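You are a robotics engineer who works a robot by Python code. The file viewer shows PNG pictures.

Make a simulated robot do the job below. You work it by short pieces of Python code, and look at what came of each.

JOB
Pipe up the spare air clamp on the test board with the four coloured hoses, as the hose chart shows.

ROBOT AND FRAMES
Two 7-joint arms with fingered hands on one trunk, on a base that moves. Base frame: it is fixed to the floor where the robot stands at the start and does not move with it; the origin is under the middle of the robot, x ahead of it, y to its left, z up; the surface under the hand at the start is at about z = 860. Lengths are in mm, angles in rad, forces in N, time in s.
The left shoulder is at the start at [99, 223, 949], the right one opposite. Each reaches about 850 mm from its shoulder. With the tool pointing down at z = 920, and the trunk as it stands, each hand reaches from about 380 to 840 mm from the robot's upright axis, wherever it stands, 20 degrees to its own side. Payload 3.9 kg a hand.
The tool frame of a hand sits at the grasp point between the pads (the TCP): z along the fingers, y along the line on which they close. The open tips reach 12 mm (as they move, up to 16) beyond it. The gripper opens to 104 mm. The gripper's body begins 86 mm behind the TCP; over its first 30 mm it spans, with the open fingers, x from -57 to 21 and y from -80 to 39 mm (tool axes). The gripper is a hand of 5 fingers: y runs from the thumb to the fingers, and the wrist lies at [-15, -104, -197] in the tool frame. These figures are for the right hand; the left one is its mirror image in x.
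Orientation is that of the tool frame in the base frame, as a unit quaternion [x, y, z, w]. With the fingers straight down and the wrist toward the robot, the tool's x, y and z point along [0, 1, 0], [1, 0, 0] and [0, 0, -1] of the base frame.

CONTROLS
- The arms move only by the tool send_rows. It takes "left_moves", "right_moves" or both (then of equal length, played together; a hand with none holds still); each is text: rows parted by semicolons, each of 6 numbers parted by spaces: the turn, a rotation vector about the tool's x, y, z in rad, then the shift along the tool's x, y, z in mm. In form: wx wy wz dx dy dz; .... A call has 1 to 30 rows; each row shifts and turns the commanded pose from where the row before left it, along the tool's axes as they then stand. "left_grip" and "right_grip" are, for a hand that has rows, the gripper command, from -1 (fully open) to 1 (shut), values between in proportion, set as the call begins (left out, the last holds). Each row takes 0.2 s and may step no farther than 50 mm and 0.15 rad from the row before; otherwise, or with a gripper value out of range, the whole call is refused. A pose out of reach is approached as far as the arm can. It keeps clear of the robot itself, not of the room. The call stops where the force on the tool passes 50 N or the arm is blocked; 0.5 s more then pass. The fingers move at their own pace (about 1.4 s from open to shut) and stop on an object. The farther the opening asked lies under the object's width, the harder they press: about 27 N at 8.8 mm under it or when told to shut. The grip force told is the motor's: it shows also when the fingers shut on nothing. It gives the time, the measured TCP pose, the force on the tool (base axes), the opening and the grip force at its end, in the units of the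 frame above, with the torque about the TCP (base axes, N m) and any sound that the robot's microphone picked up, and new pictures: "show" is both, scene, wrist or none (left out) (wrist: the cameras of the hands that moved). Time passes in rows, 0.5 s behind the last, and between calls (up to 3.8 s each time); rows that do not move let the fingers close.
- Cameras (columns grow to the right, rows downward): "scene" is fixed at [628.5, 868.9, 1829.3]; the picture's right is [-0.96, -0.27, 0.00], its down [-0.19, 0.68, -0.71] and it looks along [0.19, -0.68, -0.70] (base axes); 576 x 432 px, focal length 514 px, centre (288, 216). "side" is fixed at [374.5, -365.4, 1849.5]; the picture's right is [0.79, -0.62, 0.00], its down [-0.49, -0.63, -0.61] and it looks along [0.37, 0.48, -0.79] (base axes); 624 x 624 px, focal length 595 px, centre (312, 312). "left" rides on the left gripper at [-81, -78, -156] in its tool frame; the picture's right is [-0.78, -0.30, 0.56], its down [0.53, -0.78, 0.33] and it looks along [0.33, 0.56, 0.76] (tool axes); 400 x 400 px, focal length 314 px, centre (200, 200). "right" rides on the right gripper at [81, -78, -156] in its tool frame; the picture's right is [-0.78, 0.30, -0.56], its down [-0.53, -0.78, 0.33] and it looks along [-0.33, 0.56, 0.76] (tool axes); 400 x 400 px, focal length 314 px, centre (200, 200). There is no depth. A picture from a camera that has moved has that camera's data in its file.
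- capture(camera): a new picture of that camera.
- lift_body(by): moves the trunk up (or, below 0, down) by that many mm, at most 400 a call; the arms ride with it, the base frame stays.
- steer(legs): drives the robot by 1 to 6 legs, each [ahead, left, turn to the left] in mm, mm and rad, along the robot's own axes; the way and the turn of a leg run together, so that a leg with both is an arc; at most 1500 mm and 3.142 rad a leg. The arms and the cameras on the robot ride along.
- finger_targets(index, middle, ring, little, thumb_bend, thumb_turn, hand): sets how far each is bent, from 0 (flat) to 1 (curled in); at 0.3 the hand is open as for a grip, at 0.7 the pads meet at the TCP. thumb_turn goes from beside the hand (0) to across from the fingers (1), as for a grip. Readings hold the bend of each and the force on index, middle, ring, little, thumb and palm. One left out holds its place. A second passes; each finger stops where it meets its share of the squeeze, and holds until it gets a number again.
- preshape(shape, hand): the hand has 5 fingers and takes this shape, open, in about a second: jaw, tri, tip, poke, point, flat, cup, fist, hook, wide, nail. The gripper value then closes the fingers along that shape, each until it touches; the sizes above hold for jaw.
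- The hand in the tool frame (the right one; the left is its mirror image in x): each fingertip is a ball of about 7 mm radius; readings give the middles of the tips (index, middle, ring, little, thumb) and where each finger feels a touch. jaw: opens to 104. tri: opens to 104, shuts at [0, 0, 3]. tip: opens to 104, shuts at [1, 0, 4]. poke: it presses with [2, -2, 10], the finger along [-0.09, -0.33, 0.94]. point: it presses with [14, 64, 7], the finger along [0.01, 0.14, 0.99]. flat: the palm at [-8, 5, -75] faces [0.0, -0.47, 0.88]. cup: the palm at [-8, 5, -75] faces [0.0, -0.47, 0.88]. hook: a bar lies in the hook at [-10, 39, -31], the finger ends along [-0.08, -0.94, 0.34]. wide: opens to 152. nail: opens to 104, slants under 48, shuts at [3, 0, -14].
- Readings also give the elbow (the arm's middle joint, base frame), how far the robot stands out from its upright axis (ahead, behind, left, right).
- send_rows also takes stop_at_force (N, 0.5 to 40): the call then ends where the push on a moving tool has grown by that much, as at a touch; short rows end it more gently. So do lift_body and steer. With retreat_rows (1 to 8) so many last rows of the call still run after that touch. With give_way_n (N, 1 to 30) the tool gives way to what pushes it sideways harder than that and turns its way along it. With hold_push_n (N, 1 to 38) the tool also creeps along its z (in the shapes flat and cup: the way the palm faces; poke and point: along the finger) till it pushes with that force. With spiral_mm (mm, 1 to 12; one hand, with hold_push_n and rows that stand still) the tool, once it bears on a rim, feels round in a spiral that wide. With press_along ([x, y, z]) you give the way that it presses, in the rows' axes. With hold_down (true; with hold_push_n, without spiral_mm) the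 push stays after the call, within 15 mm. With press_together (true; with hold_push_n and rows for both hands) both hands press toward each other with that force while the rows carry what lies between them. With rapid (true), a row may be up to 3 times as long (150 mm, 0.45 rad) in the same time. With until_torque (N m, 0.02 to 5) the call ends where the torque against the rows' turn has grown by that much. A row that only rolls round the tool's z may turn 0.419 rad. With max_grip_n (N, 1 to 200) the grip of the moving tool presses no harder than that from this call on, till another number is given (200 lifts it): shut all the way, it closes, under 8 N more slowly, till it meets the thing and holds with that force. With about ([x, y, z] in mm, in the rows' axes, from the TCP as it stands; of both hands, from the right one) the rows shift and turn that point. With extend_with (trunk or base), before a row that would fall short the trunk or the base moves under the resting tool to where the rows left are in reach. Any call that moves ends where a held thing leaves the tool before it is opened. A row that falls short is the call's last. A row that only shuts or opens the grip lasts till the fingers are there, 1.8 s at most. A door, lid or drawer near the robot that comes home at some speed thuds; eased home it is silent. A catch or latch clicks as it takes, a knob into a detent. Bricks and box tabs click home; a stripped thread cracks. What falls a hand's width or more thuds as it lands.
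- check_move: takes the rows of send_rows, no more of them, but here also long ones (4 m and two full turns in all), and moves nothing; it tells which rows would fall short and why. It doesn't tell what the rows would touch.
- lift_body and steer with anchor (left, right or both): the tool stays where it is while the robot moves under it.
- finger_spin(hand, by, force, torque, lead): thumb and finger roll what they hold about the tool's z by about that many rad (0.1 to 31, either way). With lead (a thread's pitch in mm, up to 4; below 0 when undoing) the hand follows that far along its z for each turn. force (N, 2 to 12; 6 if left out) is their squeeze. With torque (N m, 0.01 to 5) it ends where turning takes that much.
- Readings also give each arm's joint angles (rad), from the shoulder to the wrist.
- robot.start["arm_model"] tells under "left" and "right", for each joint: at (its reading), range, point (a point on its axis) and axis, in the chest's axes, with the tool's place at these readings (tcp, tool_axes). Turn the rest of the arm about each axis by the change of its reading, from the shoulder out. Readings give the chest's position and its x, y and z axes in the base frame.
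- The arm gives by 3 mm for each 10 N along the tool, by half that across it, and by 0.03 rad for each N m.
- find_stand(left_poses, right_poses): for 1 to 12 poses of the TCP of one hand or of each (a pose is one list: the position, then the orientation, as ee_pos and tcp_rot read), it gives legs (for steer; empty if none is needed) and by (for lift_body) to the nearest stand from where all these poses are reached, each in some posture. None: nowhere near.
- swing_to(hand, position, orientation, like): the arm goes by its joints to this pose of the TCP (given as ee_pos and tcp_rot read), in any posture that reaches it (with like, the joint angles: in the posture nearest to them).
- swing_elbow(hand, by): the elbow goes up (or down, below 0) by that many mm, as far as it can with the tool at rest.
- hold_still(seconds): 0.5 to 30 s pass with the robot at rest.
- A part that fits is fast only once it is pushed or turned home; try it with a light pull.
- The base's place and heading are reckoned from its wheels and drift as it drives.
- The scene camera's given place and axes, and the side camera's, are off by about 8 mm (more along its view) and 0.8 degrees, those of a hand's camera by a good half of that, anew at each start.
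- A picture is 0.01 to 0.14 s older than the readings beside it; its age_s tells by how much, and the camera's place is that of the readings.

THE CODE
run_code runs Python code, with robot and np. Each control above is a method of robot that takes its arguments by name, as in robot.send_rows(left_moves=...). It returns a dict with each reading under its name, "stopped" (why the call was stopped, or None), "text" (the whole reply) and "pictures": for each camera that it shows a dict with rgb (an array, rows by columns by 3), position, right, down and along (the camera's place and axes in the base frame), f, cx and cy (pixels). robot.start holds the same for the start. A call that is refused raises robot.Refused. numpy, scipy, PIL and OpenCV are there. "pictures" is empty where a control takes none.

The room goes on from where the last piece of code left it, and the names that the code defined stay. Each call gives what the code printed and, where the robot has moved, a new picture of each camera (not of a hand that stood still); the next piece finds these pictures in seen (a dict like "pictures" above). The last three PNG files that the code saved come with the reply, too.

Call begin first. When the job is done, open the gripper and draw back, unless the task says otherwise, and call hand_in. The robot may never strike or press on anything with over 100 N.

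Request:
begin()

```text
The code runs in /workdir/runs/start0.
time: 0.0
left_ee_pos: [533.1, 284.2, 1175.2]
left_tcp_rot: [0.707, 0.707, -0.001, -0.001]
left_force: [-0.4, -1.1, 0.3]
left_wrist_torque: [0.01, -0.03, 0.0]
left_gripper_width: 103.6
left_grip_force: 0.1
left_shape: jaw
left_bend: [0.3, 0.3, 0.3, 0.3, 0.3, 0.97]
left_finger forces: [0.0, 0.1, 0.0, 0.0, 0.0, 0.0]
left_fingertips: [[-5.3, 57.7, 3.2], [10.4, 58.7, 3.5], [27.6, 60.3, -0.4], [43.2, 56.7, -18.8], [0.1, -58.7, 1.9]]
left_joint angles: [2.564, 0.675, -1.121, 1.21, 1.414, -2.012, 0.503]
left_elbow: [300.7, 414.6, 1123.4]
right_ee_pos: [411.3, -149.1, 1215.5]
right_tcp_rot: [0.707, 0.707, -0.001, -0.001]
right_force: [0.2, -0.4, 0.6]
right_wrist_torque: [-0.01, -0.02, -0.05]
right_gripper_width: 103.6
right_grip_force: 0.0
right_shape: jaw
right_bend: [0.3, 0.3, 0.3, 0.3, 0.3, 0.97]
right_finger forces: [0.0, 0.0, 0.0, 0.1, 0.1, 0.1]
right_fingertips: [[6.3, 57.6, 2.6], [-12.3, 59.2, 3.5], [-28.2, 58.8, -0.2], [-43.3, 56.9, -18.8], [-0.4, -59.2, 1.9]]
right_joint angles: [2.927, 0.534, -1.372, 1.381, -1.29, 2.012, -2.197]
right_elbow: [247.0, -372.5, 1204.0]
trunk travel left (down, up): [-90.0, 301.0]
robot x, y, heading: [-1.0, -2.3, -0.002]
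stands out: [610.0, 448.0, 490.0, 446.0]
chest position: [63.1, -1.0, 960.5]
chest axes: [[0.9483, -0.0002, -0.3174], [0.0, 1.0, -0.0005], [0.3174, 0.0005, 0.9483]]
at 0 s; pictures: scene, right, left, side
```

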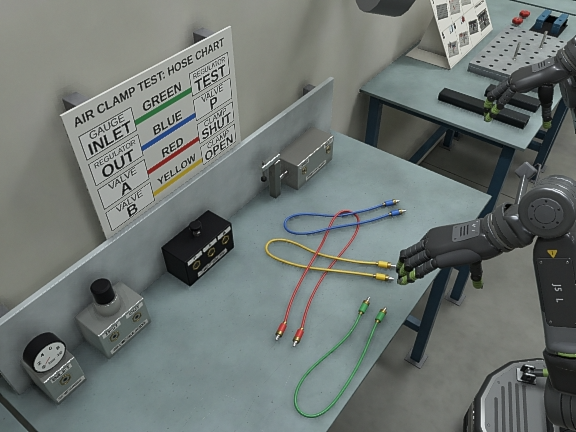

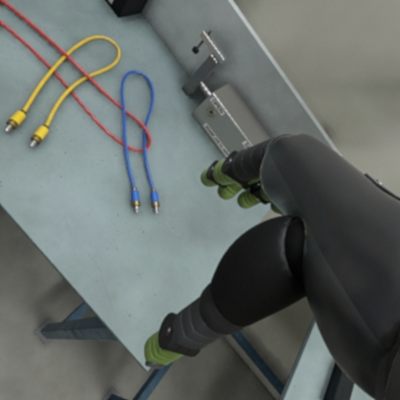

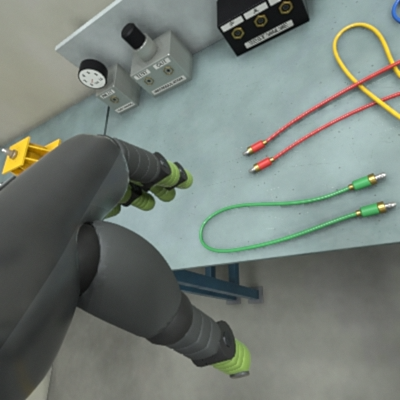

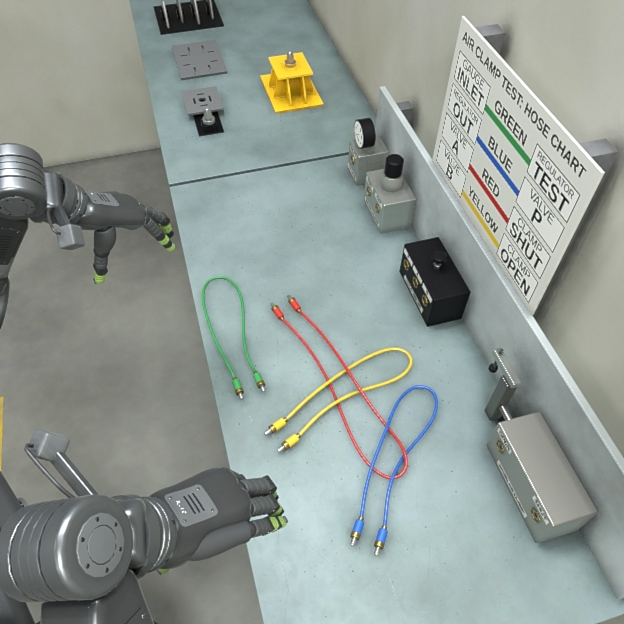

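```python
from PIL import Image
import json
print(robot.start.keys())
print(robot.start["arm_model"])
P=robot.start["pictures"]
for k,v in P.items():
    print(k,{a:b for a,b in v.items() if a!='rgb'})
def save(p,name,box=None,scale=2):
    im=Image.fromarray(p['rgb'].astype(np.uint8))
    if box: im=im.crop(box)
    im=im.resize((int(im.width*scale),int(im.height*scale)),Image.LANCZOS)
    im.save(name)
save(P['scene'],'a.png',None,2.5)
save(P['side'],'b.png',(150,60,624,600),2.5)
save(P['left'],'c.png',None,3)
```

```text
dict_keys(['stopped', 'text', 'time', 'left_ee_pos', 'left_tcp_rot', 'left_force', 'left_wrist_torque', 'left_gripper_width', 'left_grip_force', 'left_shape', 'left_bend', 'left_finger forces', 'left_fingertips', 'left_joint angles', 'left_elbow', 'right_ee_pos', 'right_tcp_rot', 'right_force', 'right_wrist_torque', 'right_gripper_width', 'right_grip_force', 'right_shape', 'right_bend', 'right_finger forces', 'right_fingertips', 'right_joint angles', 'right_elbow', 'trunk travel left (down, up)', 'robot x, y, heading', 'stands out', 'chest position', 'chest axes', 'pictures', 'arm_model'])
{'left': {'at': [2.56354, 0.67614, -1.11998, 1.20951, 1.41441, -2.01254, 0.50265], 'range': [[-1.15192, 2.96706], [-0.40143, 2.56563], [-2.56563, 2.56563], [0.03491, 2.51327], [-2.86234, 2.86234], [-2.00713, 2.00713], [-3.00197, 3.00197]], 'point': [[37.5, 153.1, 0.2], [37.5, 222.6, 0.2], [79.3, 284.1, 64.5], [175.4, 413.5, 228.8], [193.0, 387.9, 322.7], [212.6, 298.3, 506.7], [258.0, 298.3, 475.6]], 'axis': [[0.0002, -1.0, -0.0005], [-0.8388, -0.0004, 0.5444], [-0.4246, -0.6255, -0.6546], [0.9035, -0.3396, -0.2615], [-0.0952, 0.4359, -0.8949], [-0.2721, -0.8762, -0.3979], [-0.8249, -0.0005, 0.5652]], 'slides': [False, False, False, False, False, False, False], 'tcp':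 [374.4, 283.4, 353.0], 'tool_axes': [[-0.0002, 1.0, 0.0005], [0.9479, 0.0, 0.3187], [0.3187, 0.0006, -0.9479]]}, 'right': {'at': [2.92762, 0.53337, -1.37218, 1.38056, -1.28997, 2.01184, -2.19667], 'range': [[-1.15192, 2.96706], [-0.40143, 2.56563], [-2.56563, 2.56563], [0.03491, 2.51327], [-2.86234, 2.86234], [-2.00713, 2.00713], [-3.00197, 3.00197]], 'point': [[37.6, -154.0, 0.0], [37.6, -223.5, 0.0], [55.4, -273.5, 82.7], [95.1, -373.3, 286.3], [93.9, -315.6, 366.5], [83.0, -164.9, 506.1], [128.4, -164.9, 475.0]], 'axis': [[0.0002, -1.0, -0.0005], [0.9777, 0.0002, -0.2099], [0.1809, -0.5087, 0.8417], [-0.9795, -0.1701, 0.1076], [-0.0527, 0.7326, 0.6787], [-0.4582, 0.5861, -0.6682], [0.8249, 0.0003, -0.5653]], 'slides': [False, False, False, False, False, False, False], 'tcp': [244.9, -149.9, 352.4], 'tool_axes': [[0.0, 1.0, 0.0005], [0.9479, -0.0001, 0.3186], [0.3186, 0.0005, -0.9479]]}}
scene {'position': array([ 628.5,  868.9, 1829.3]), 'right': array([-0.9627, -0.2707,  0.    ]), 'down': array([-0.1904,  0.677 , -0.7109]), 'along': array([ 0.1925, -0.6844, -0.7033]), 'f': 514.3, 'cx': 288.0, 'cy': 216.0, 'age_s': 0.053}
right {'position': array([ 333. ,  -67.3, 1371.3]), 'right': array([ 0.2972, -0.7764,  0.5557]), 'down': array([-0.7779, -0.5345, -0.3307]), 'along': array([ 0.5538, -0.334 , -0.7628]), 'f': 314.0, 'cx': 200.0, 'cy': 200.0, 'age_s': 0.036}
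left {'position': array([ 455. ,  202.3, 1329.7]), 'right': array([-0.2962, -0.7761, -0.5567]), 'down': array([-0.7779,  0.5342, -0.331 ]), 'along': array([ 0.5542,  0.335 , -0.7619]), 'f': 314.0, 'cx': 200.0, 'cy': 200.0, 'age_s': 0.031}
side {'position': array([ 374.5, -365.4, 1849.5]), 'right': array([ 0.7877, -0.6161,  0.    ]), 'down': array([-0.4892, -0.6255, -0.6078]), 'along': array([ 0.3745,  0.4788, -0.7941]), 'f': 594.9, 'cx': 312.0, 'cy': 312.0, 'age_s': 0.044}
at 0 s; pictures: a.png, b.png, c.png
```

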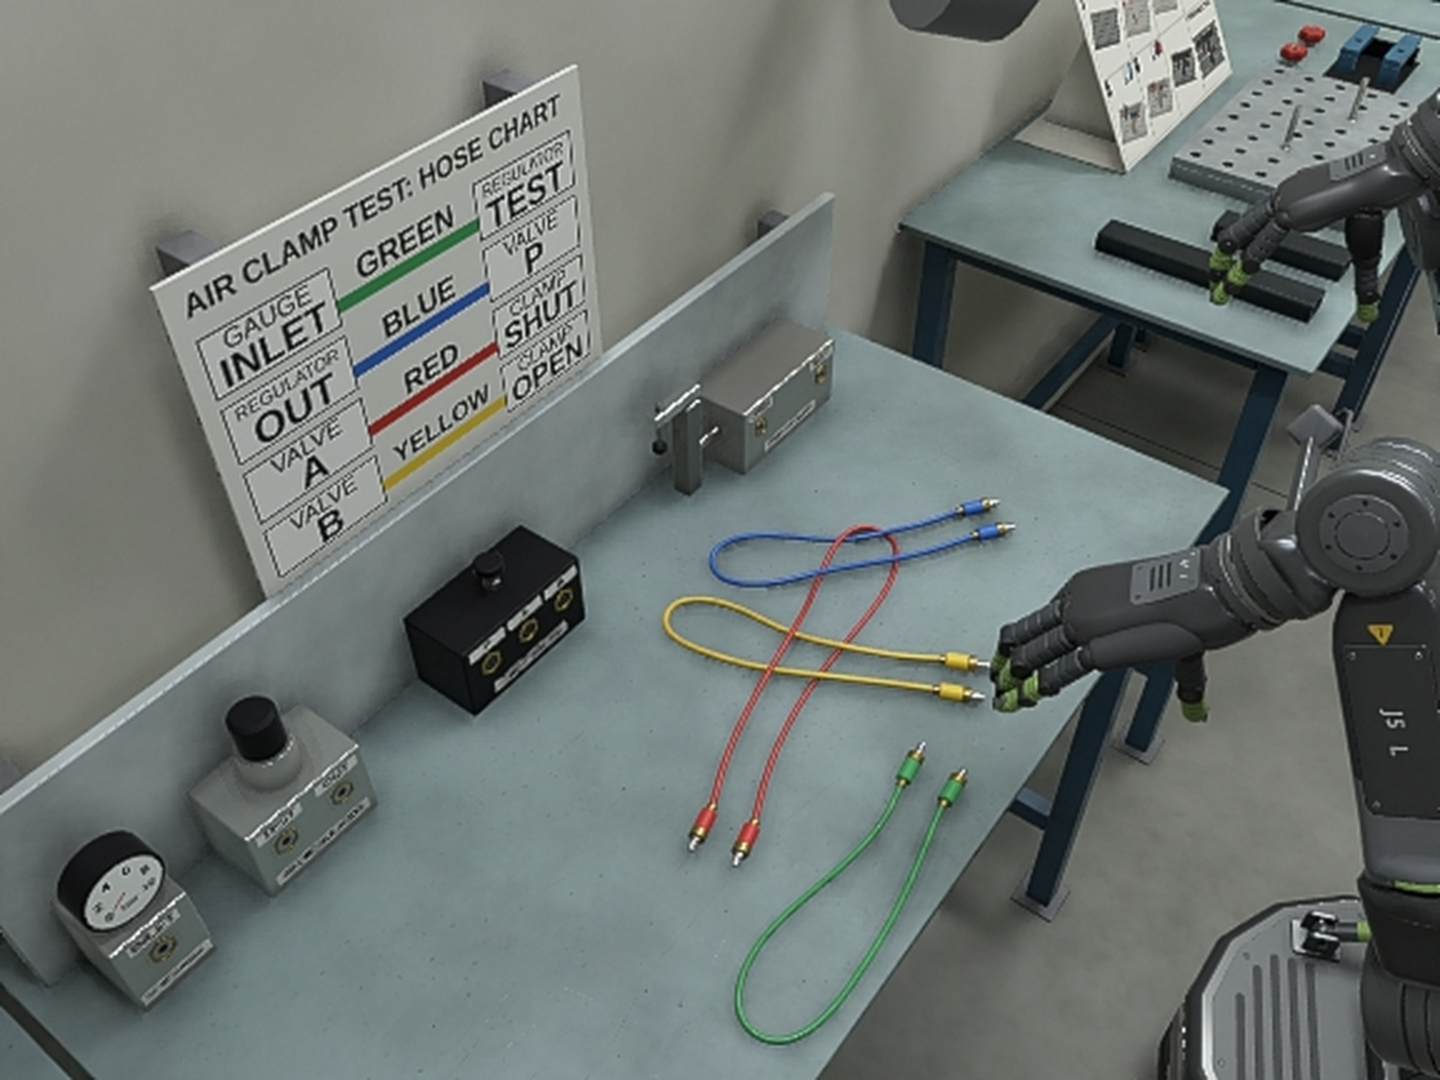

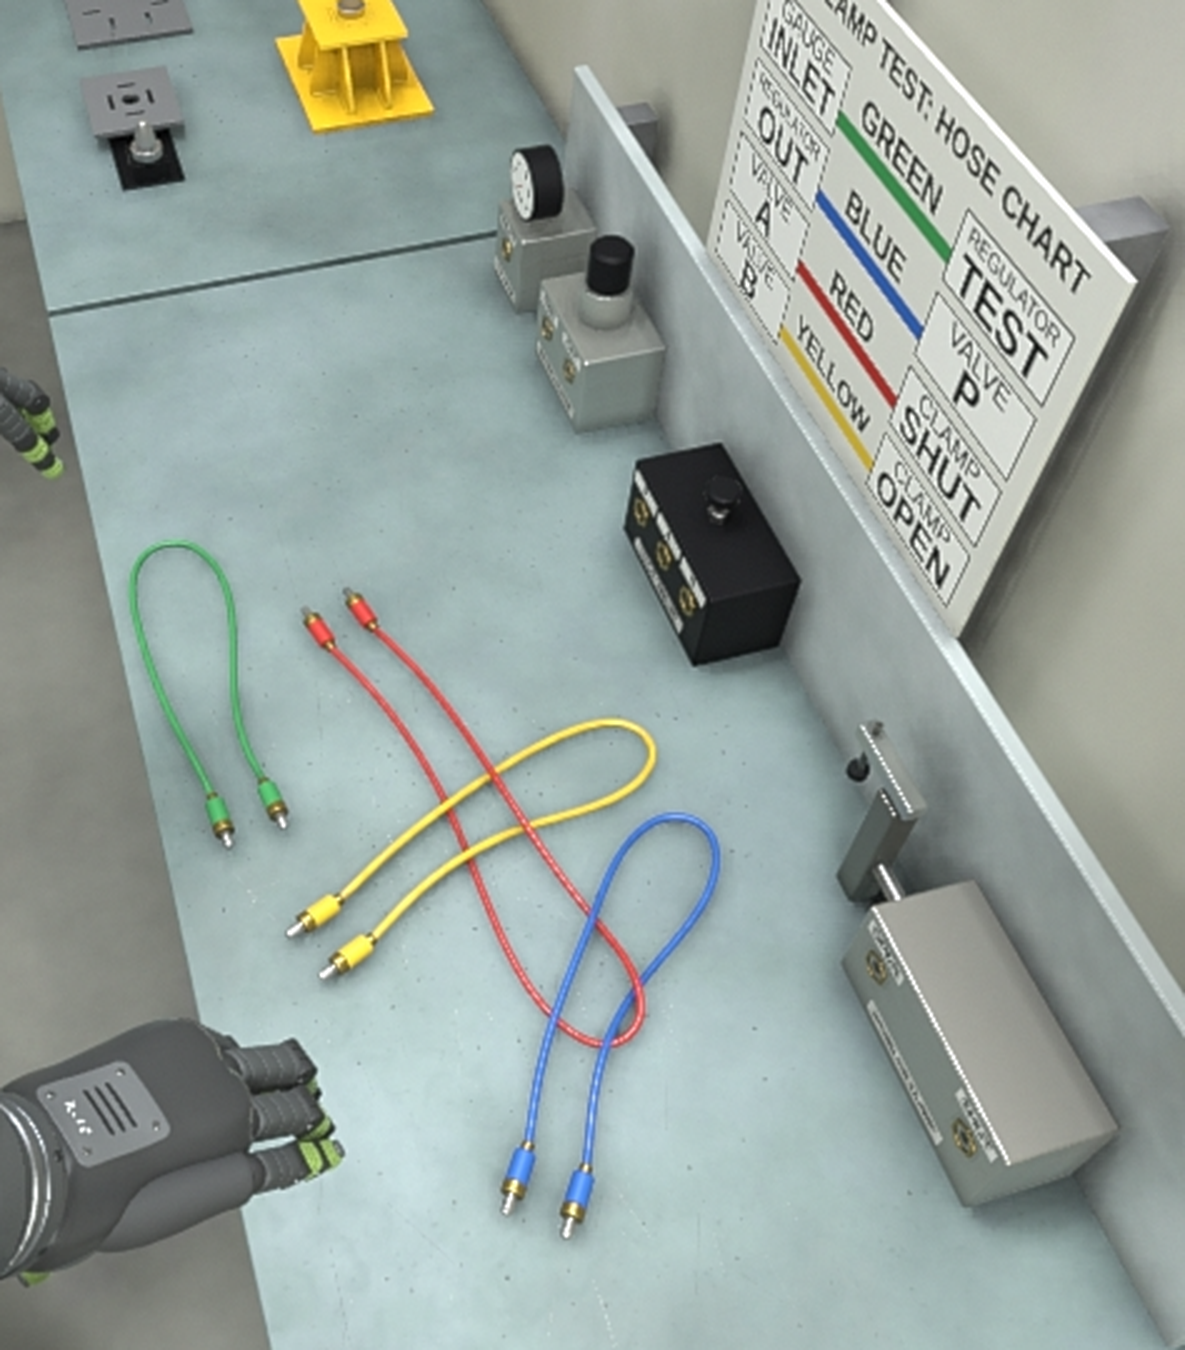

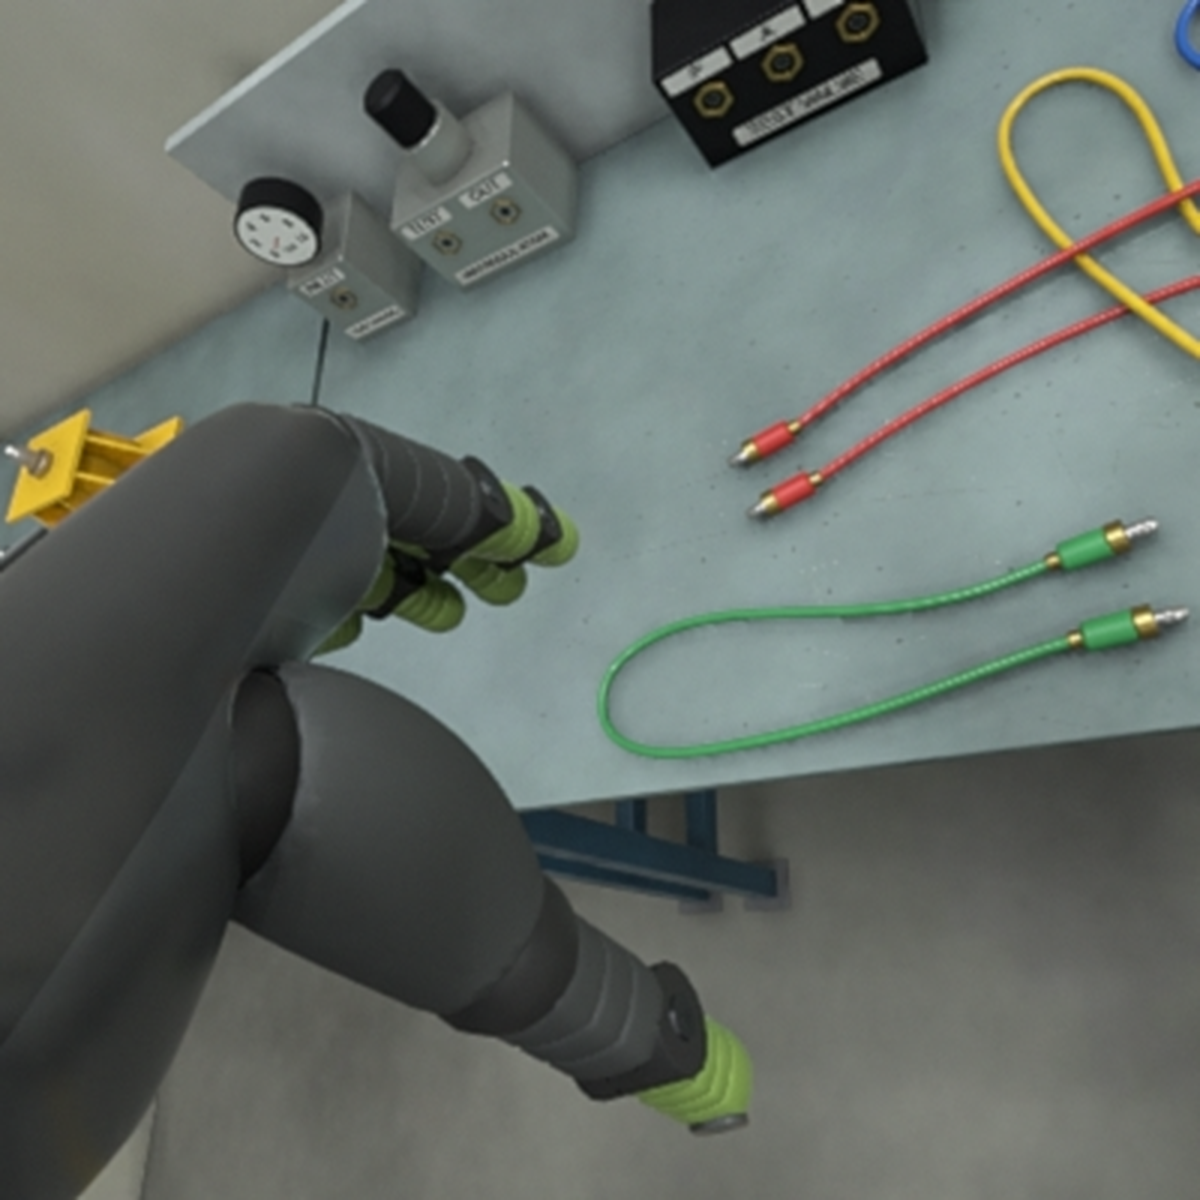

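```python
from scipy.spatial.transform import Rotation as Rot
np.set_printoptions(precision=2,suppress=True,linewidth=150)
def ray(p,u,v):
    d=np.array(p['along'])+np.array(p['right'])*(u-p['cx'])/p['f']+np.array(p['down'])*(v-p['cy'])/p['f']
    return np.array(p['position'],float),d/np.linalg.norm(d)
def proj(p,X):
    d=np.array(X,float)-p['position']
    z=d@p['along']
    return np.array([p['cx']+p['f']*(d@p['right'])/z,p['cy']+p['f']*(d@p['down'])/z])
def onz(p,u,v,z):
    o,d=ray(p,u,v); return o+d*(z-o[2])/d[2]
def tri(obs):
    A=np.zeros((3,3));b=np.zeros(3)
    for p,u,v in obs:
        o,d=ray(p,u,v);M=np.eye(3)-np.outer(d,d);A+=M;b+=M@o
    X=np.linalg.solve(A,b)
    return X,[float(np.round(np.linalg.norm(np.cross(X-ray(p,u,v)[0],ray(p,u,v)[1])),1)) for p,u,v in obs]
S=lambda u,v:(P['scene'],u/2.5,v/2.5)
D=lambda u,v:(P['side'],150+u/2.5,60+v/2.5)
L=lambda u,v:(P['left'],u/3,v/3)
pts={'INLET':[S(162,948),D(507,250),L(343,298)],'TEST':[S(286,840),D(547,328),L(447,242)],'OUT':[S(342,792),D(569,371),L(505,210)],
'P':[S(491,661),D(641,513),L(713,98)],'A':[S(528,631),D(663,556),L(782,62)],'B':[S(563,599),D(687,600),L(858,21)],
'c1':[S(760,427),D(877,966)],'c2':[S(821,372),D(963,1137)],
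'g1':[S(910,768),D(270,793),L(1085,548)],'g2':[S(952,790),D(219,810),L(1110,629)],
'r1':[S(705,822),D(361,611),L(772,440)],'r2':[S(748,836),D(319,630),L(793,491)],
'y1':[S(958,661),D(352,953)],'y2':[S(953,692),D(322,911)],'b1':[S(974,508),D(578,1187)],'b2':[S(991,532),D(519,1165)],
'boardTopL':[D(583,68),L(167,148)],'corner':[S(1228,490),(P['right'],148,372)]}
for k,o in pts.items(): print(k,*tri(o))
save(P['right'],'a.png',None,3)
save(P['side'],'b.png',(470,380,610,560),6)
save(P['scene'],'c.png',(250,110,350,210),10)
```

```text
INLET [1184.15  514.16  908.51] [9.8, 5.3, 5.1]
TEST [1139.08  401.77  908.81] [9.3, 4.6, 4.9]
OUT [1117.01  345.71  908.31] [9.6, 4.2, 5.6]
P [1049.33  177.41  908.74] [7.9, 3.0, 5.2]
A [1030.84  131.65  907.71] [8.6, 3.3, 5.6]
B [1012.31   84.78  908.71] [8.0, 3.7, 5.0]
c1 [ 891.68 -220.78  903.68] [4.2, 4.2]
c2 [ 845.2  -332.59  907.27] [2.6, 2.6]
g1 [653.14 164.09 868.78] [6.8, 5.3, 3.9]
g2 [613.74 176.51 867.39] [7.2, 6.0, 3.8]
r1 [817.03 265.24 864.3 ] [7.6, 4.9, 4.4]
r2 [776.76 269.68 865.33] [7.3, 5.1, 4.4]
y1 [627.31  24.5  861.17] [3.5, 3.5]
y2 [627.98  64.41 862.04] [5.2, 5.2]
b1 [ 642.99 -197.62  862.41] [4.8, 4.8]
b2 [ 620.97 -163.48  863.85] [5.5, 5.5]
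boardTopL [1301.61  546.67 1051.1 ] [3.1, 3.1]
corner [ 369.82 -315.33  852.43] [2.8, 2.8]
at 0 s; pictures: a.png, b.png, c.png
```

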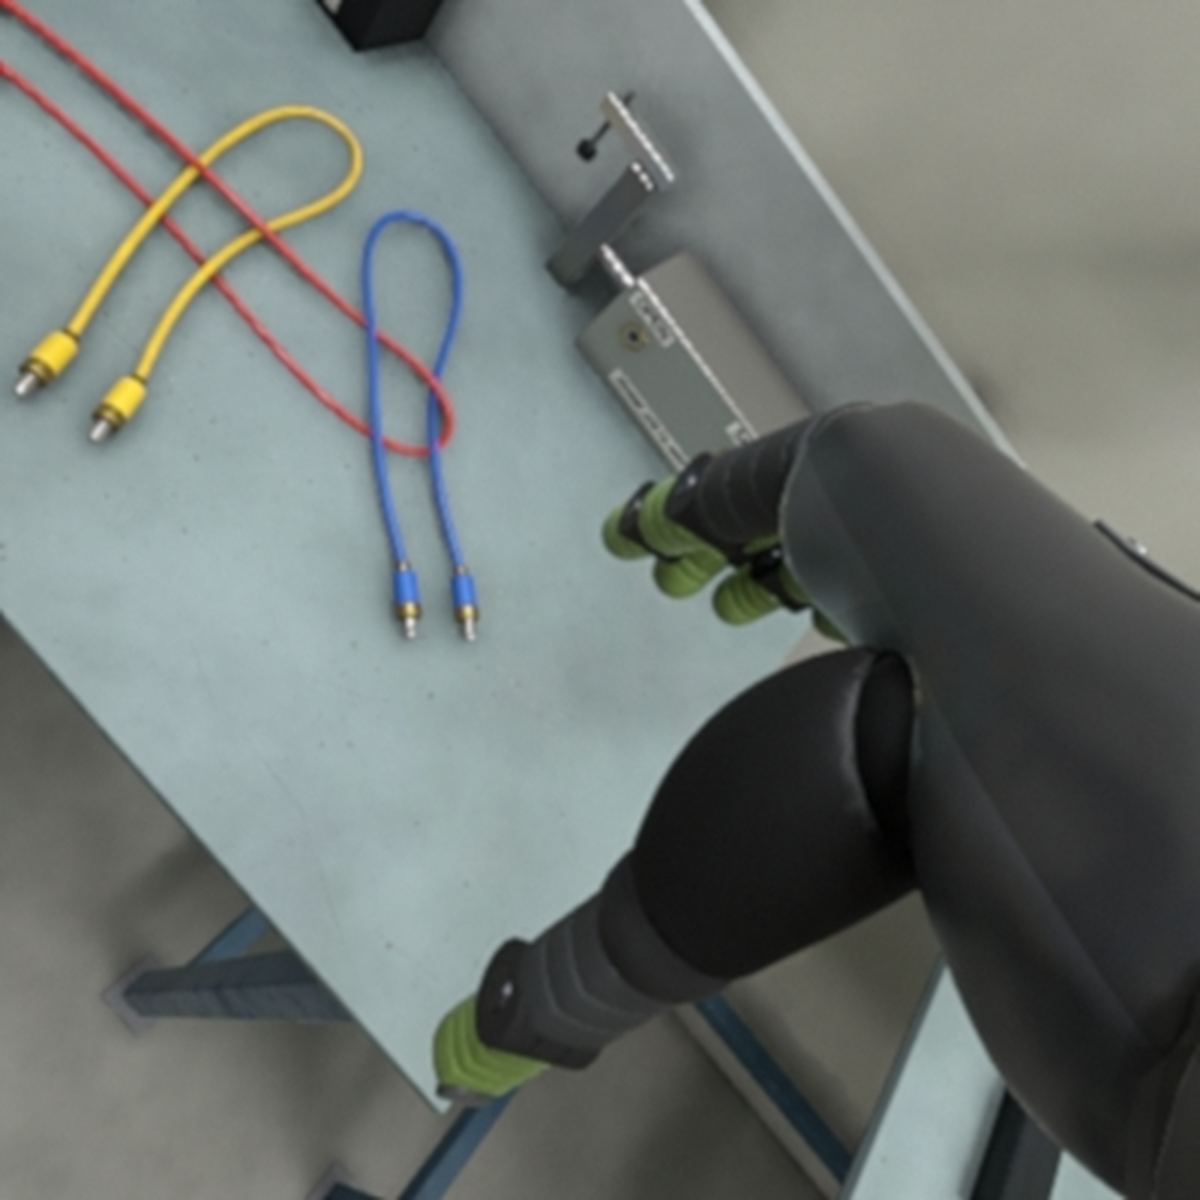

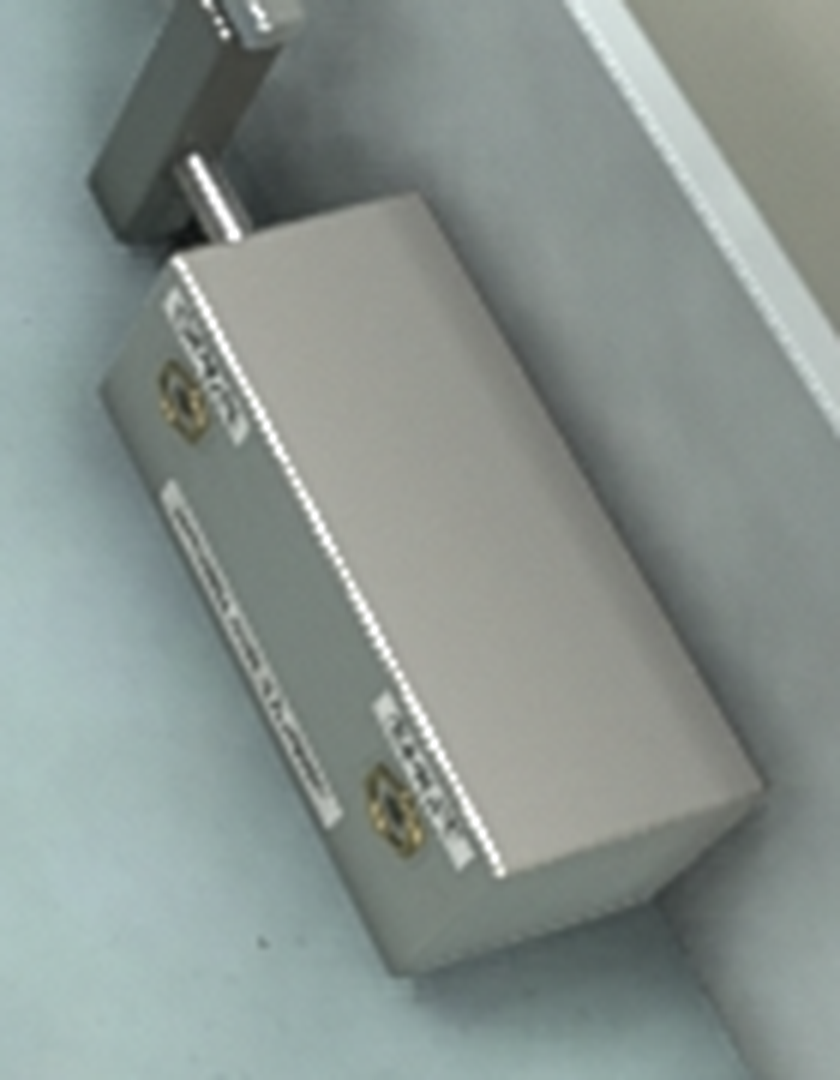

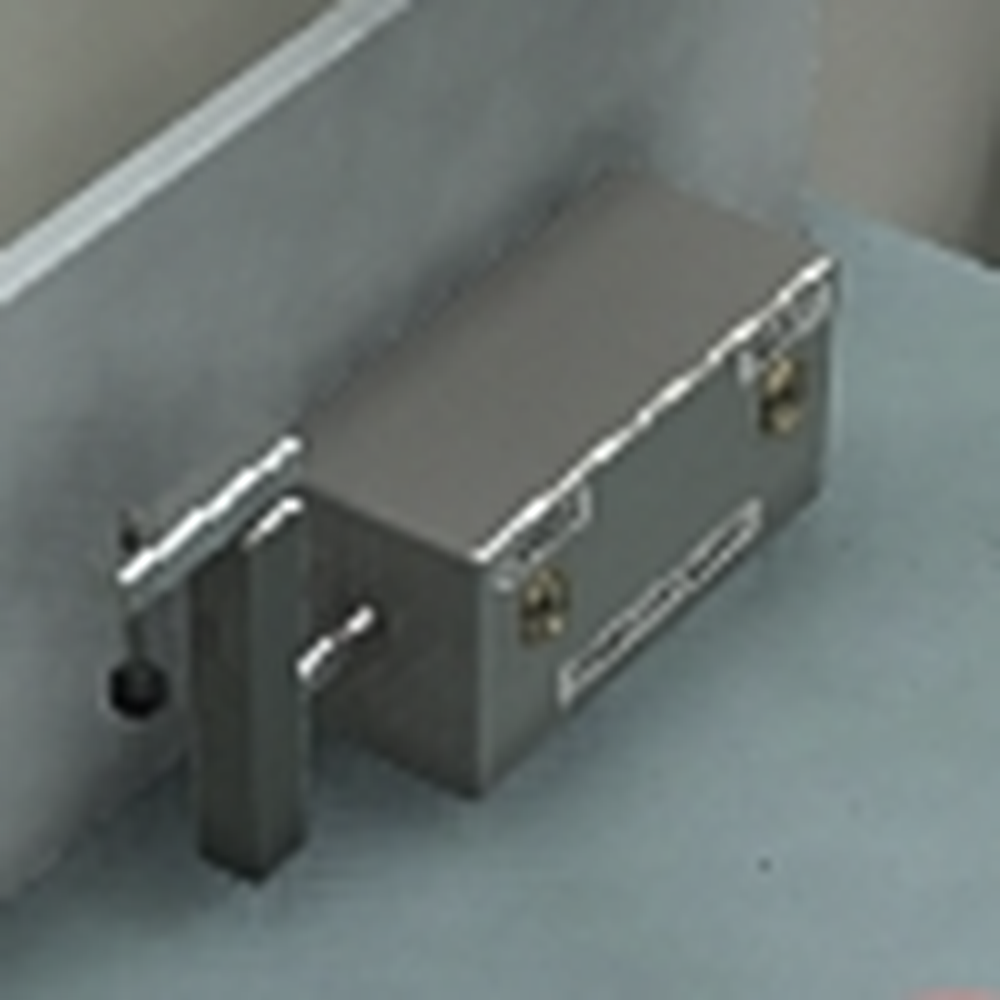

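```python
Z='0 0 0 0 0 0'
for sh in ['tri','nail','tip']:
    r=robot.preshape(shape=sh,hand='right')
    print(sh,'open',r['right_fingertips'],r['right_bend'],r['right_gripper_width'])
    r=robot.send_rows(right_moves=Z,right_grip=0.7,show='both')
    print(sh,'0.7',r['right_fingertips'],r['right_bend'],r['right_gripper_width'])
    im1=Image.fromarray(r['pictures']['right']['rgb']).resize((800,800),Image.LANCZOS)
    im2=Image.fromarray(r['pictures']['scene']['rgb']).crop((456,30,576,150)).resize((800,800),Image.LANCZOS)
    im=Image.new('RGB',(1600,800));im.paste(im1,(0,0));im.paste(im2,(800,0));im.save(sh+'.png')
print(r['text'])
print(r['pictures'].keys())
```

```text
tri open [[9.4, 58.8, 3.3], [-9.5, 58.4, 3.4], [-25.3, -7.3, -50.4], [-37.2, -9.3, -55.4], [-0.4, -59.2, 1.9]] [0.31, 0.3, 0.92, 0.92, 0.3, 0.97] 102.1
tri 0.7 [[9.1, 15.0, 4.1], [-8.3, 14.9, 4.2], [-25.1, -7.2, -56.3], [-37.3, -7.8, -62.1], [-0.2, -15.2, 2.6]] [0.64, 0.64, 0.95, 0.96, 0.64, 1.0] 15.3
nail open [[0.6, 56.7, 3.9], [-8.8, -3.9, -44.3], [-25.1, -7.2, -56.3], [-37.3, -7.8, -62.1], [0.0, -58.2, 1.8]] [0.32, 0.91, 0.95, 0.96, 0.33, 0.98] 93.8
nail 0.7 [[2.5, 15.7, -13.4], [-9.1, -3.9, -46.7], [-26.0, -6.6, -54.5], [-36.4, -7.7, -61.3], [2.5, -16.1, -15.4]] [0.73, 0.93, 0.95, 0.96, 0.5, 1.0] 15.1
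tip open [[0.2, 57.8, 1.5], [-9.1, -3.9, -46.7], [-26.0, -6.6, -54.5], [-36.4, -7.7, -61.3], [1.7, -57.4, 2.1]] [0.31, 0.93, 0.95, 0.96, 0.34, 0.98] 91.9
tip 0.7 [[1.5, 14.9, 3.9], [-8.7, -2.6, -47.5], [-24.2, -7.0, -55.9], [-36.1, -8.4, -62.3], [-0.1, -15.7, 3.5]] [0.63, 0.93, 0.95, 0.96, 0.64, 1.0] 13.8
time: 9.9
left_ee_pos: [533.4, 284.5, 1175.0]
left_tcp_rot: [0.707, 0.707, -0.001, -0.001]
left_force: [-0.1, 0.2, 0.0]
left_mean force: [0.05, 0.01, 0.02]
left_wrist_torque: [0.0, -0.04, -0.01]
left_gripper_width: 103.6
left_grip_force: 0.1
left_shape: jaw
left_bend: [0.3, 0.3, 0.3, 0.3, 0.3, 0.97]
left_finger forces: [0.0, 0.0, 0.0, 0.0, 0.0, 0.0]
left_fingertips: [[-5.3, 57.7, 3.2], [10.4, 58.7, 3.5], [27.6, 60.3, -0.4], [43.2, 56.7, -18.8], [0.1, -58.7, 1.9]]
left_joint angles: [2.562, 0.675, -1.121, 1.208, 1.414, -2.012, 0.501]
left_elbow: [300.7, 414.6, 1123.4]
right_ee_pos: [409.7, -148.9, 1216.4]
right_tcp_rot: [0.707, 0.707, -0.002, 0.0]
right_force: [0.1, -0.3, -1.1]
right_mean force: [-0.1, -0.04, 0.08]
right_wrist_torque: [-0.02, -0.02, 0.02]
right_gripper_width: 13.8
right_grip_force: 0.2
right_shape: tip
right_bend: [0.63, 0.93, 0.95, 0.96, 0.64, 1.0]
right_finger forces: [0.0, 0.1, 0.0, 0.0, 0.0, 0.1]
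right_fingertips: [[1.5, 14.9, 3.9], [-8.7, -2.6, -47.5], [-24.2, -7.0, -55.9], [-36.1, -8.4, -62.3], [-0.1, -15.7, 3.5]]
right_joint angles: [2.93, 0.532, -1.372, 1.377, -1.29, 2.016, -2.199]
right_elbow: [243.7, -373.5, 1203.2]
right joints allow a turn about the tool's z of: [0.0, -1.047]
trunk travel left (down, up): [-90.0, 301.0]
robot x, y, heading: [-1.0, -2.3, -0.002]
stands out: [610.0, 448.0, 490.0, 446.0]
chest position: [63.1, -1.0, 960.5]
chest axes: [[0.9483, -0.0002, -0.3173], [0.0, 1.0, -0.0005], [0.3173, 0.0005, 0.9483]]
dict_keys(['scene', 'right'])
at 10 s; pictures: scene, right, side, tri.png, nail.png, tip.png
```

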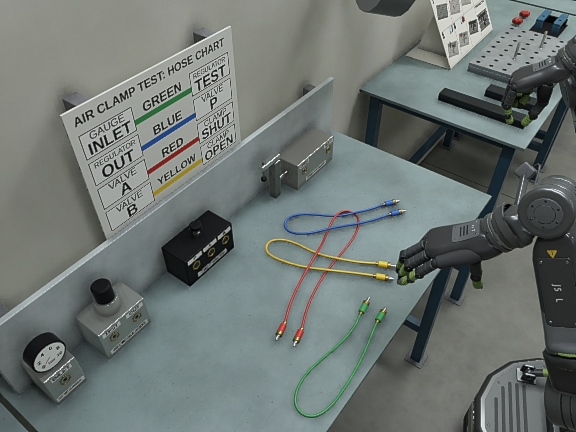

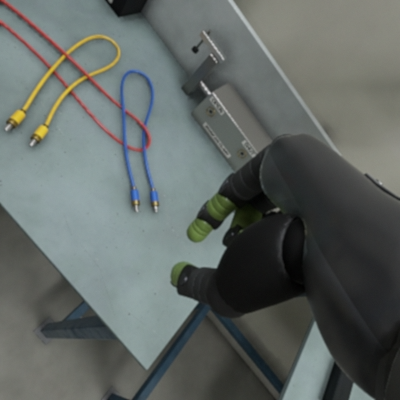

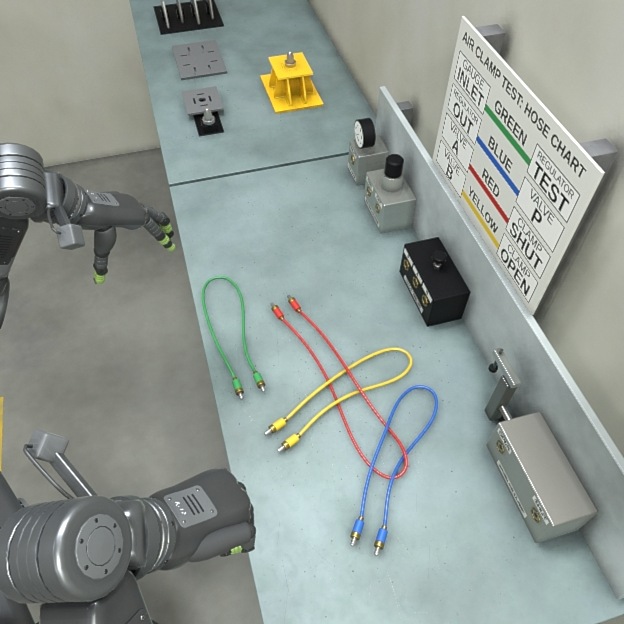

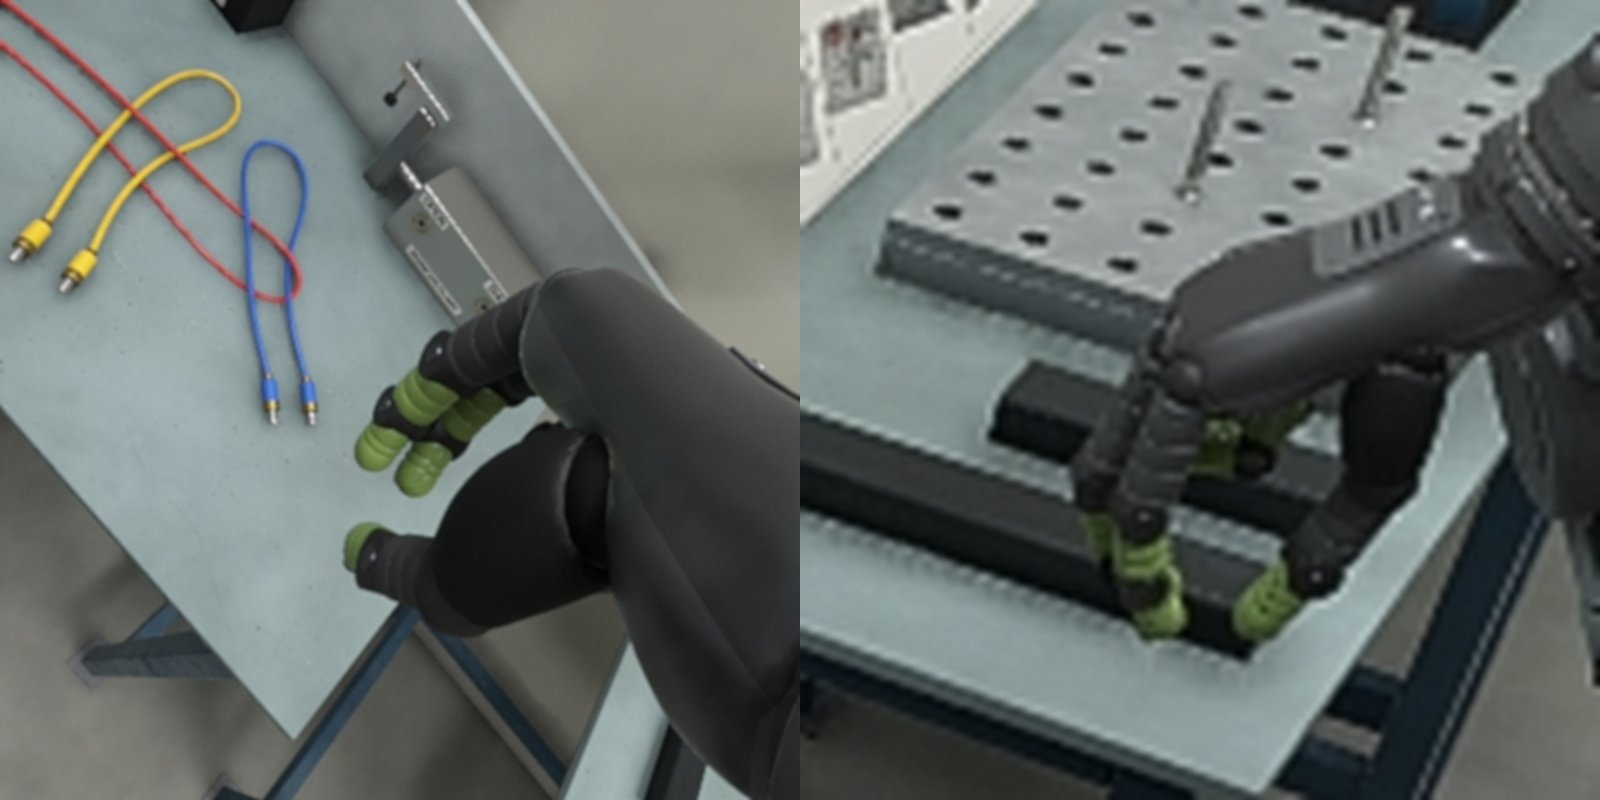

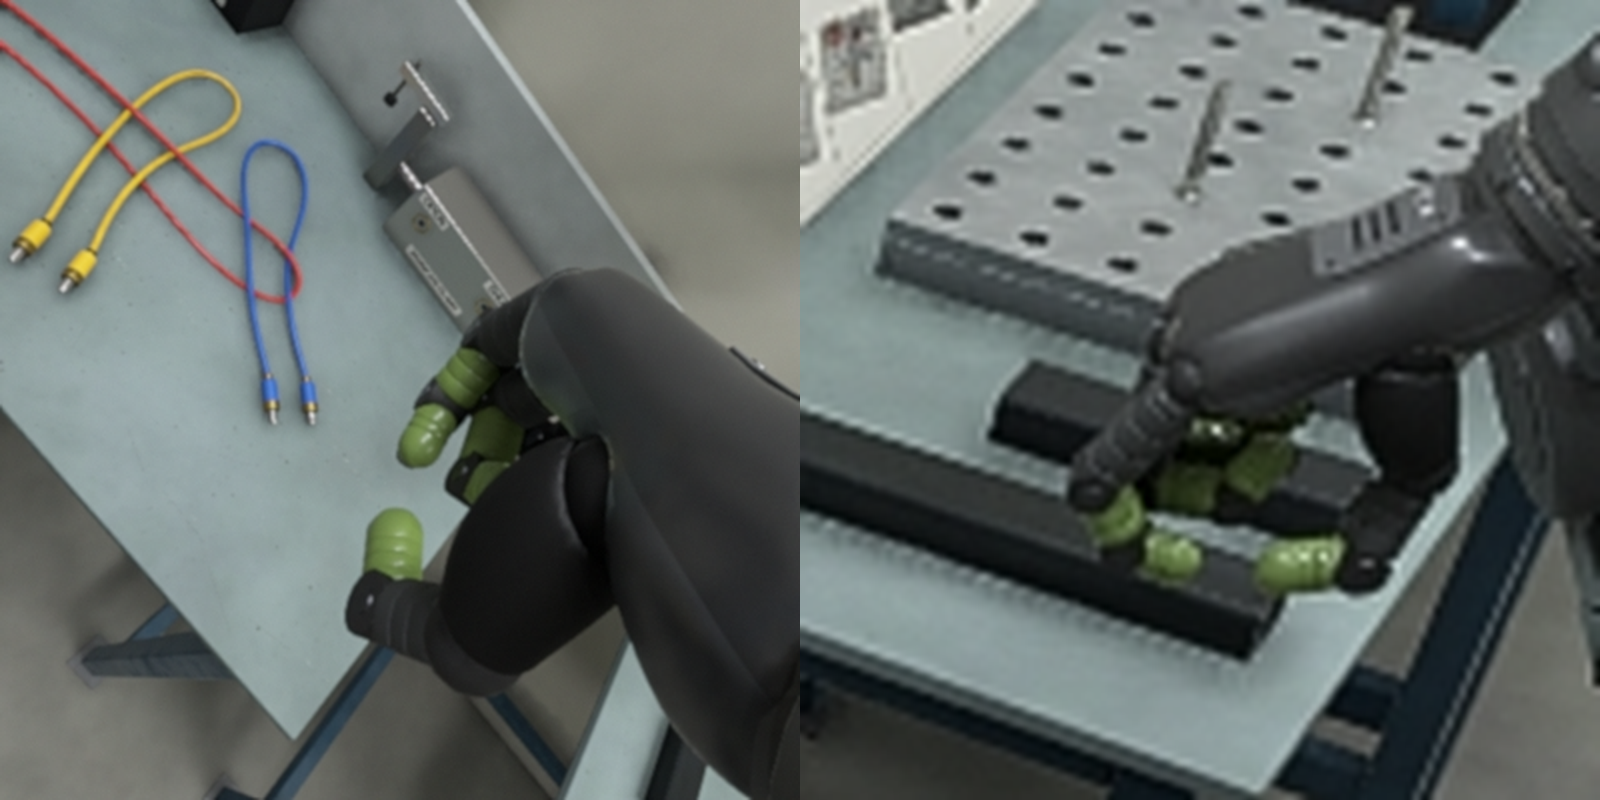

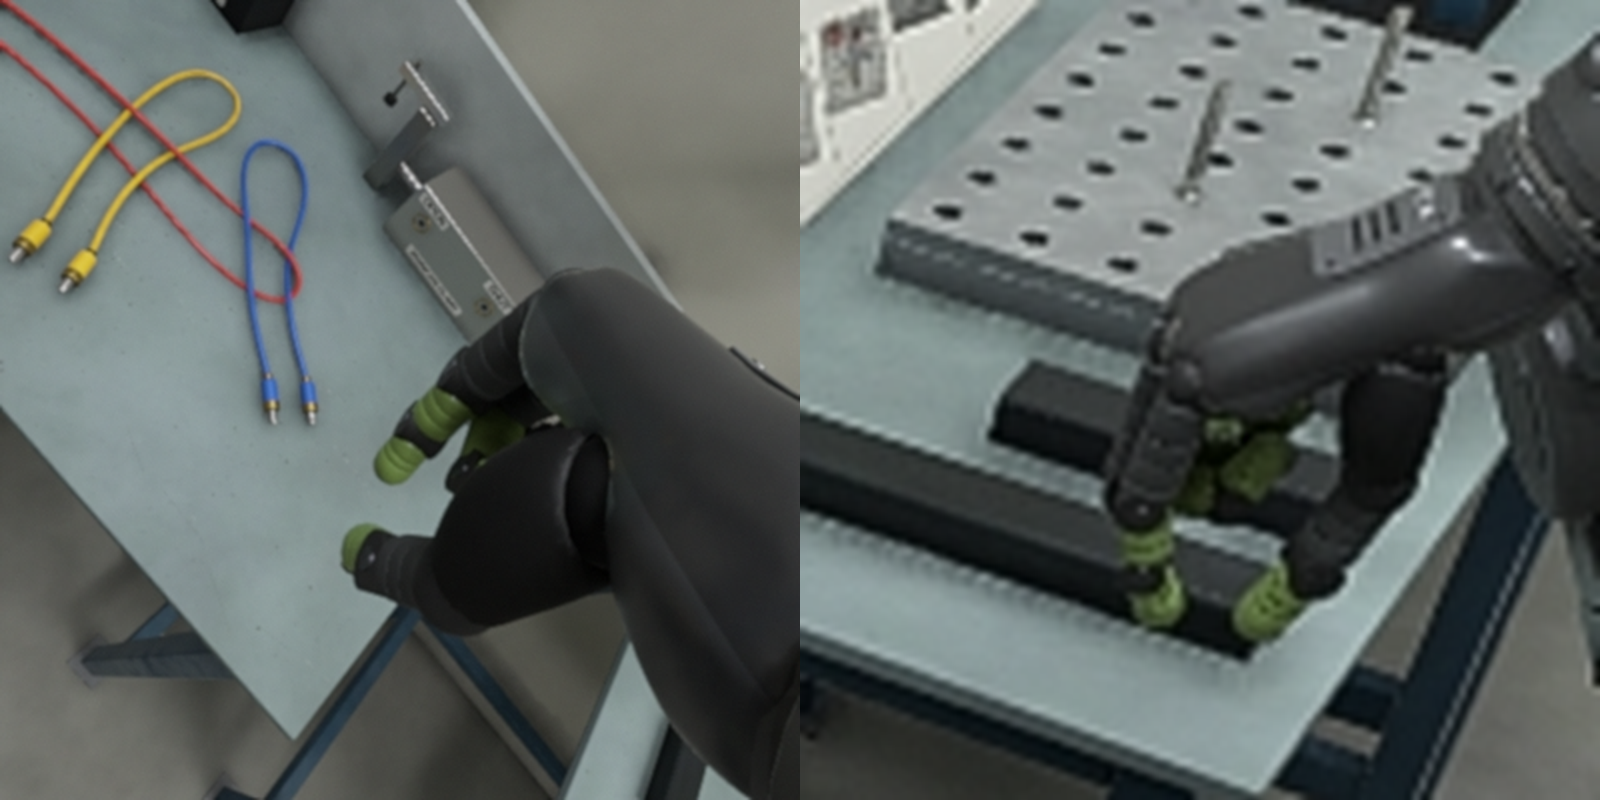

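```python
ST={'r':r}
def upd(r):
    if 'left_ee_pos' in r: ST['r']=r
    return r
def pose(h,r=None):
    r=r or ST['r']
    return np.array(r[h+'_ee_pos'],float),Rot.from_quat(r[h+'_tcp_rot'])
def brief(h=None,r=None):
    r=r or ST['r']
    for k in ([h] if h else ['left','right']):
        p,R=pose(k,r)
        print(k,'p',p,'F',r.get(k+'_mean force',r[k+'_force']),'T',r[k+'_wrist_torque'],'w',r[k+'_gripper_width'],'gf',r[k+'_grip_force'],'q',np.array(r[k+'_joint angles']),'elb',r[k+'_elbow'])
    print('  t',r['time'],'stopped',r['stopped'],'base',r['robot x, y, heading'],'chest',r['chest position'],[l for l in r['text'].split('\n') if 'sound' in l.lower() or 'heard' in l.lower()])
r=upd(robot.preshape(shape='tri',hand='right'))
r=upd(robot.preshape(shape='tri',hand='left'))
r=upd(robot.lift_body(by=200))
print(r['text'])
for z in (0,150,300): print(z,onz(P['scene'],465,425,z),onz(P['scene'],478,388,z),onz(P['scene'],497,363,z),onz(P['scene'],545,359,z))
```

```text
time: 14.8
left_ee_pos: [535.3, 284.5, 1373.9]
left_tcp_rot: [0.707, 0.707, 0.001, 0.002]
left_force: [0.8, 0.8, 0.2]
left_wrist_torque: [-0.01, 0.04, 0.02]
left_gripper_width: 101.8
left_grip_force: 0.0
left_shape: tri
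left_bend: [0.31, 0.3, 0.95, 0.96, 0.3, 0.97]
left_finger forces: [0.0, 0.0, 0.0, 0.0, 0.1, 0.1]
left_fingertips: [[-8.8, 57.6, 2.9], [9.2, 59.1, 4.2], [25.4, -7.7, -55.4], [36.1, -8.8, -61.2], [0.7, -59.1, 1.9]]
left_joint angles: [2.054, 0.487, -0.785, 0.988, 0.995, -2.007, 0.297]
left_elbow: [285.1, 364.1, 1316.1]
right_ee_pos: [411.1, -149.9, 1414.8]
right_tcp_rot: [0.707, 0.707, -0.001, 0.0]
right_force: [0.4, -0.8, 0.1]
right_wrist_torque: [0.02, 0.02, -0.02]
right_gripper_width: 103.1
right_grip_force: 0.1
right_shape: tri
right_bend: [0.33, 0.3, 0.95, 0.96, 0.33, 0.97]
right_finger forces: [0.0, 0.0, 0.0, 0.1, 0.1, 0.0]
right_fingertips: [[8.4, 53.4, 4.9], [-9.1, 59.1, 4.0], [-24.8, -6.7, -54.4], [-36.1, -8.3, -61.4], [-0.9, -59.9, 1.7]]
right_joint angles: [2.421, 0.482, -1.243, 1.297, -1.534, 1.998, -2.295]
right_elbow: [220.3, -356.3, 1396.1]
trunk travel left (down, up): [-290.0, 101.0]
robot x, y, heading: [-1.0, -2.3, -0.002]
stands out: [611.0, 373.0, 440.0, 435.0]
chest position: [-17.0, 0.7, 1174.8]
chest axes: [[0.9992, 0.0, -0.0407], [0.0, 1.0, -0.0004], [0.0407, 0.0004, 0.9992]]
0 [229.9  -57.46   0.  ] [ 187.57 -215.78    0.  ] [ 117.66 -343.72    0.  ] [ -64.89 -413.15    0.  ]
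150 [262.59  18.5  150.  ] [ 223.72 -126.84  150.  ] [ 159.55 -244.29  150.  ] [  -8.04 -308.02  150.  ]
300 [295.27  94.46 300.  ] [259.88 -37.89 300.  ] [ 201.44 -144.85  300.  ] [  48.82 -202.9   300.  ]
at 15 s; pictures: scene, right, left, side
```

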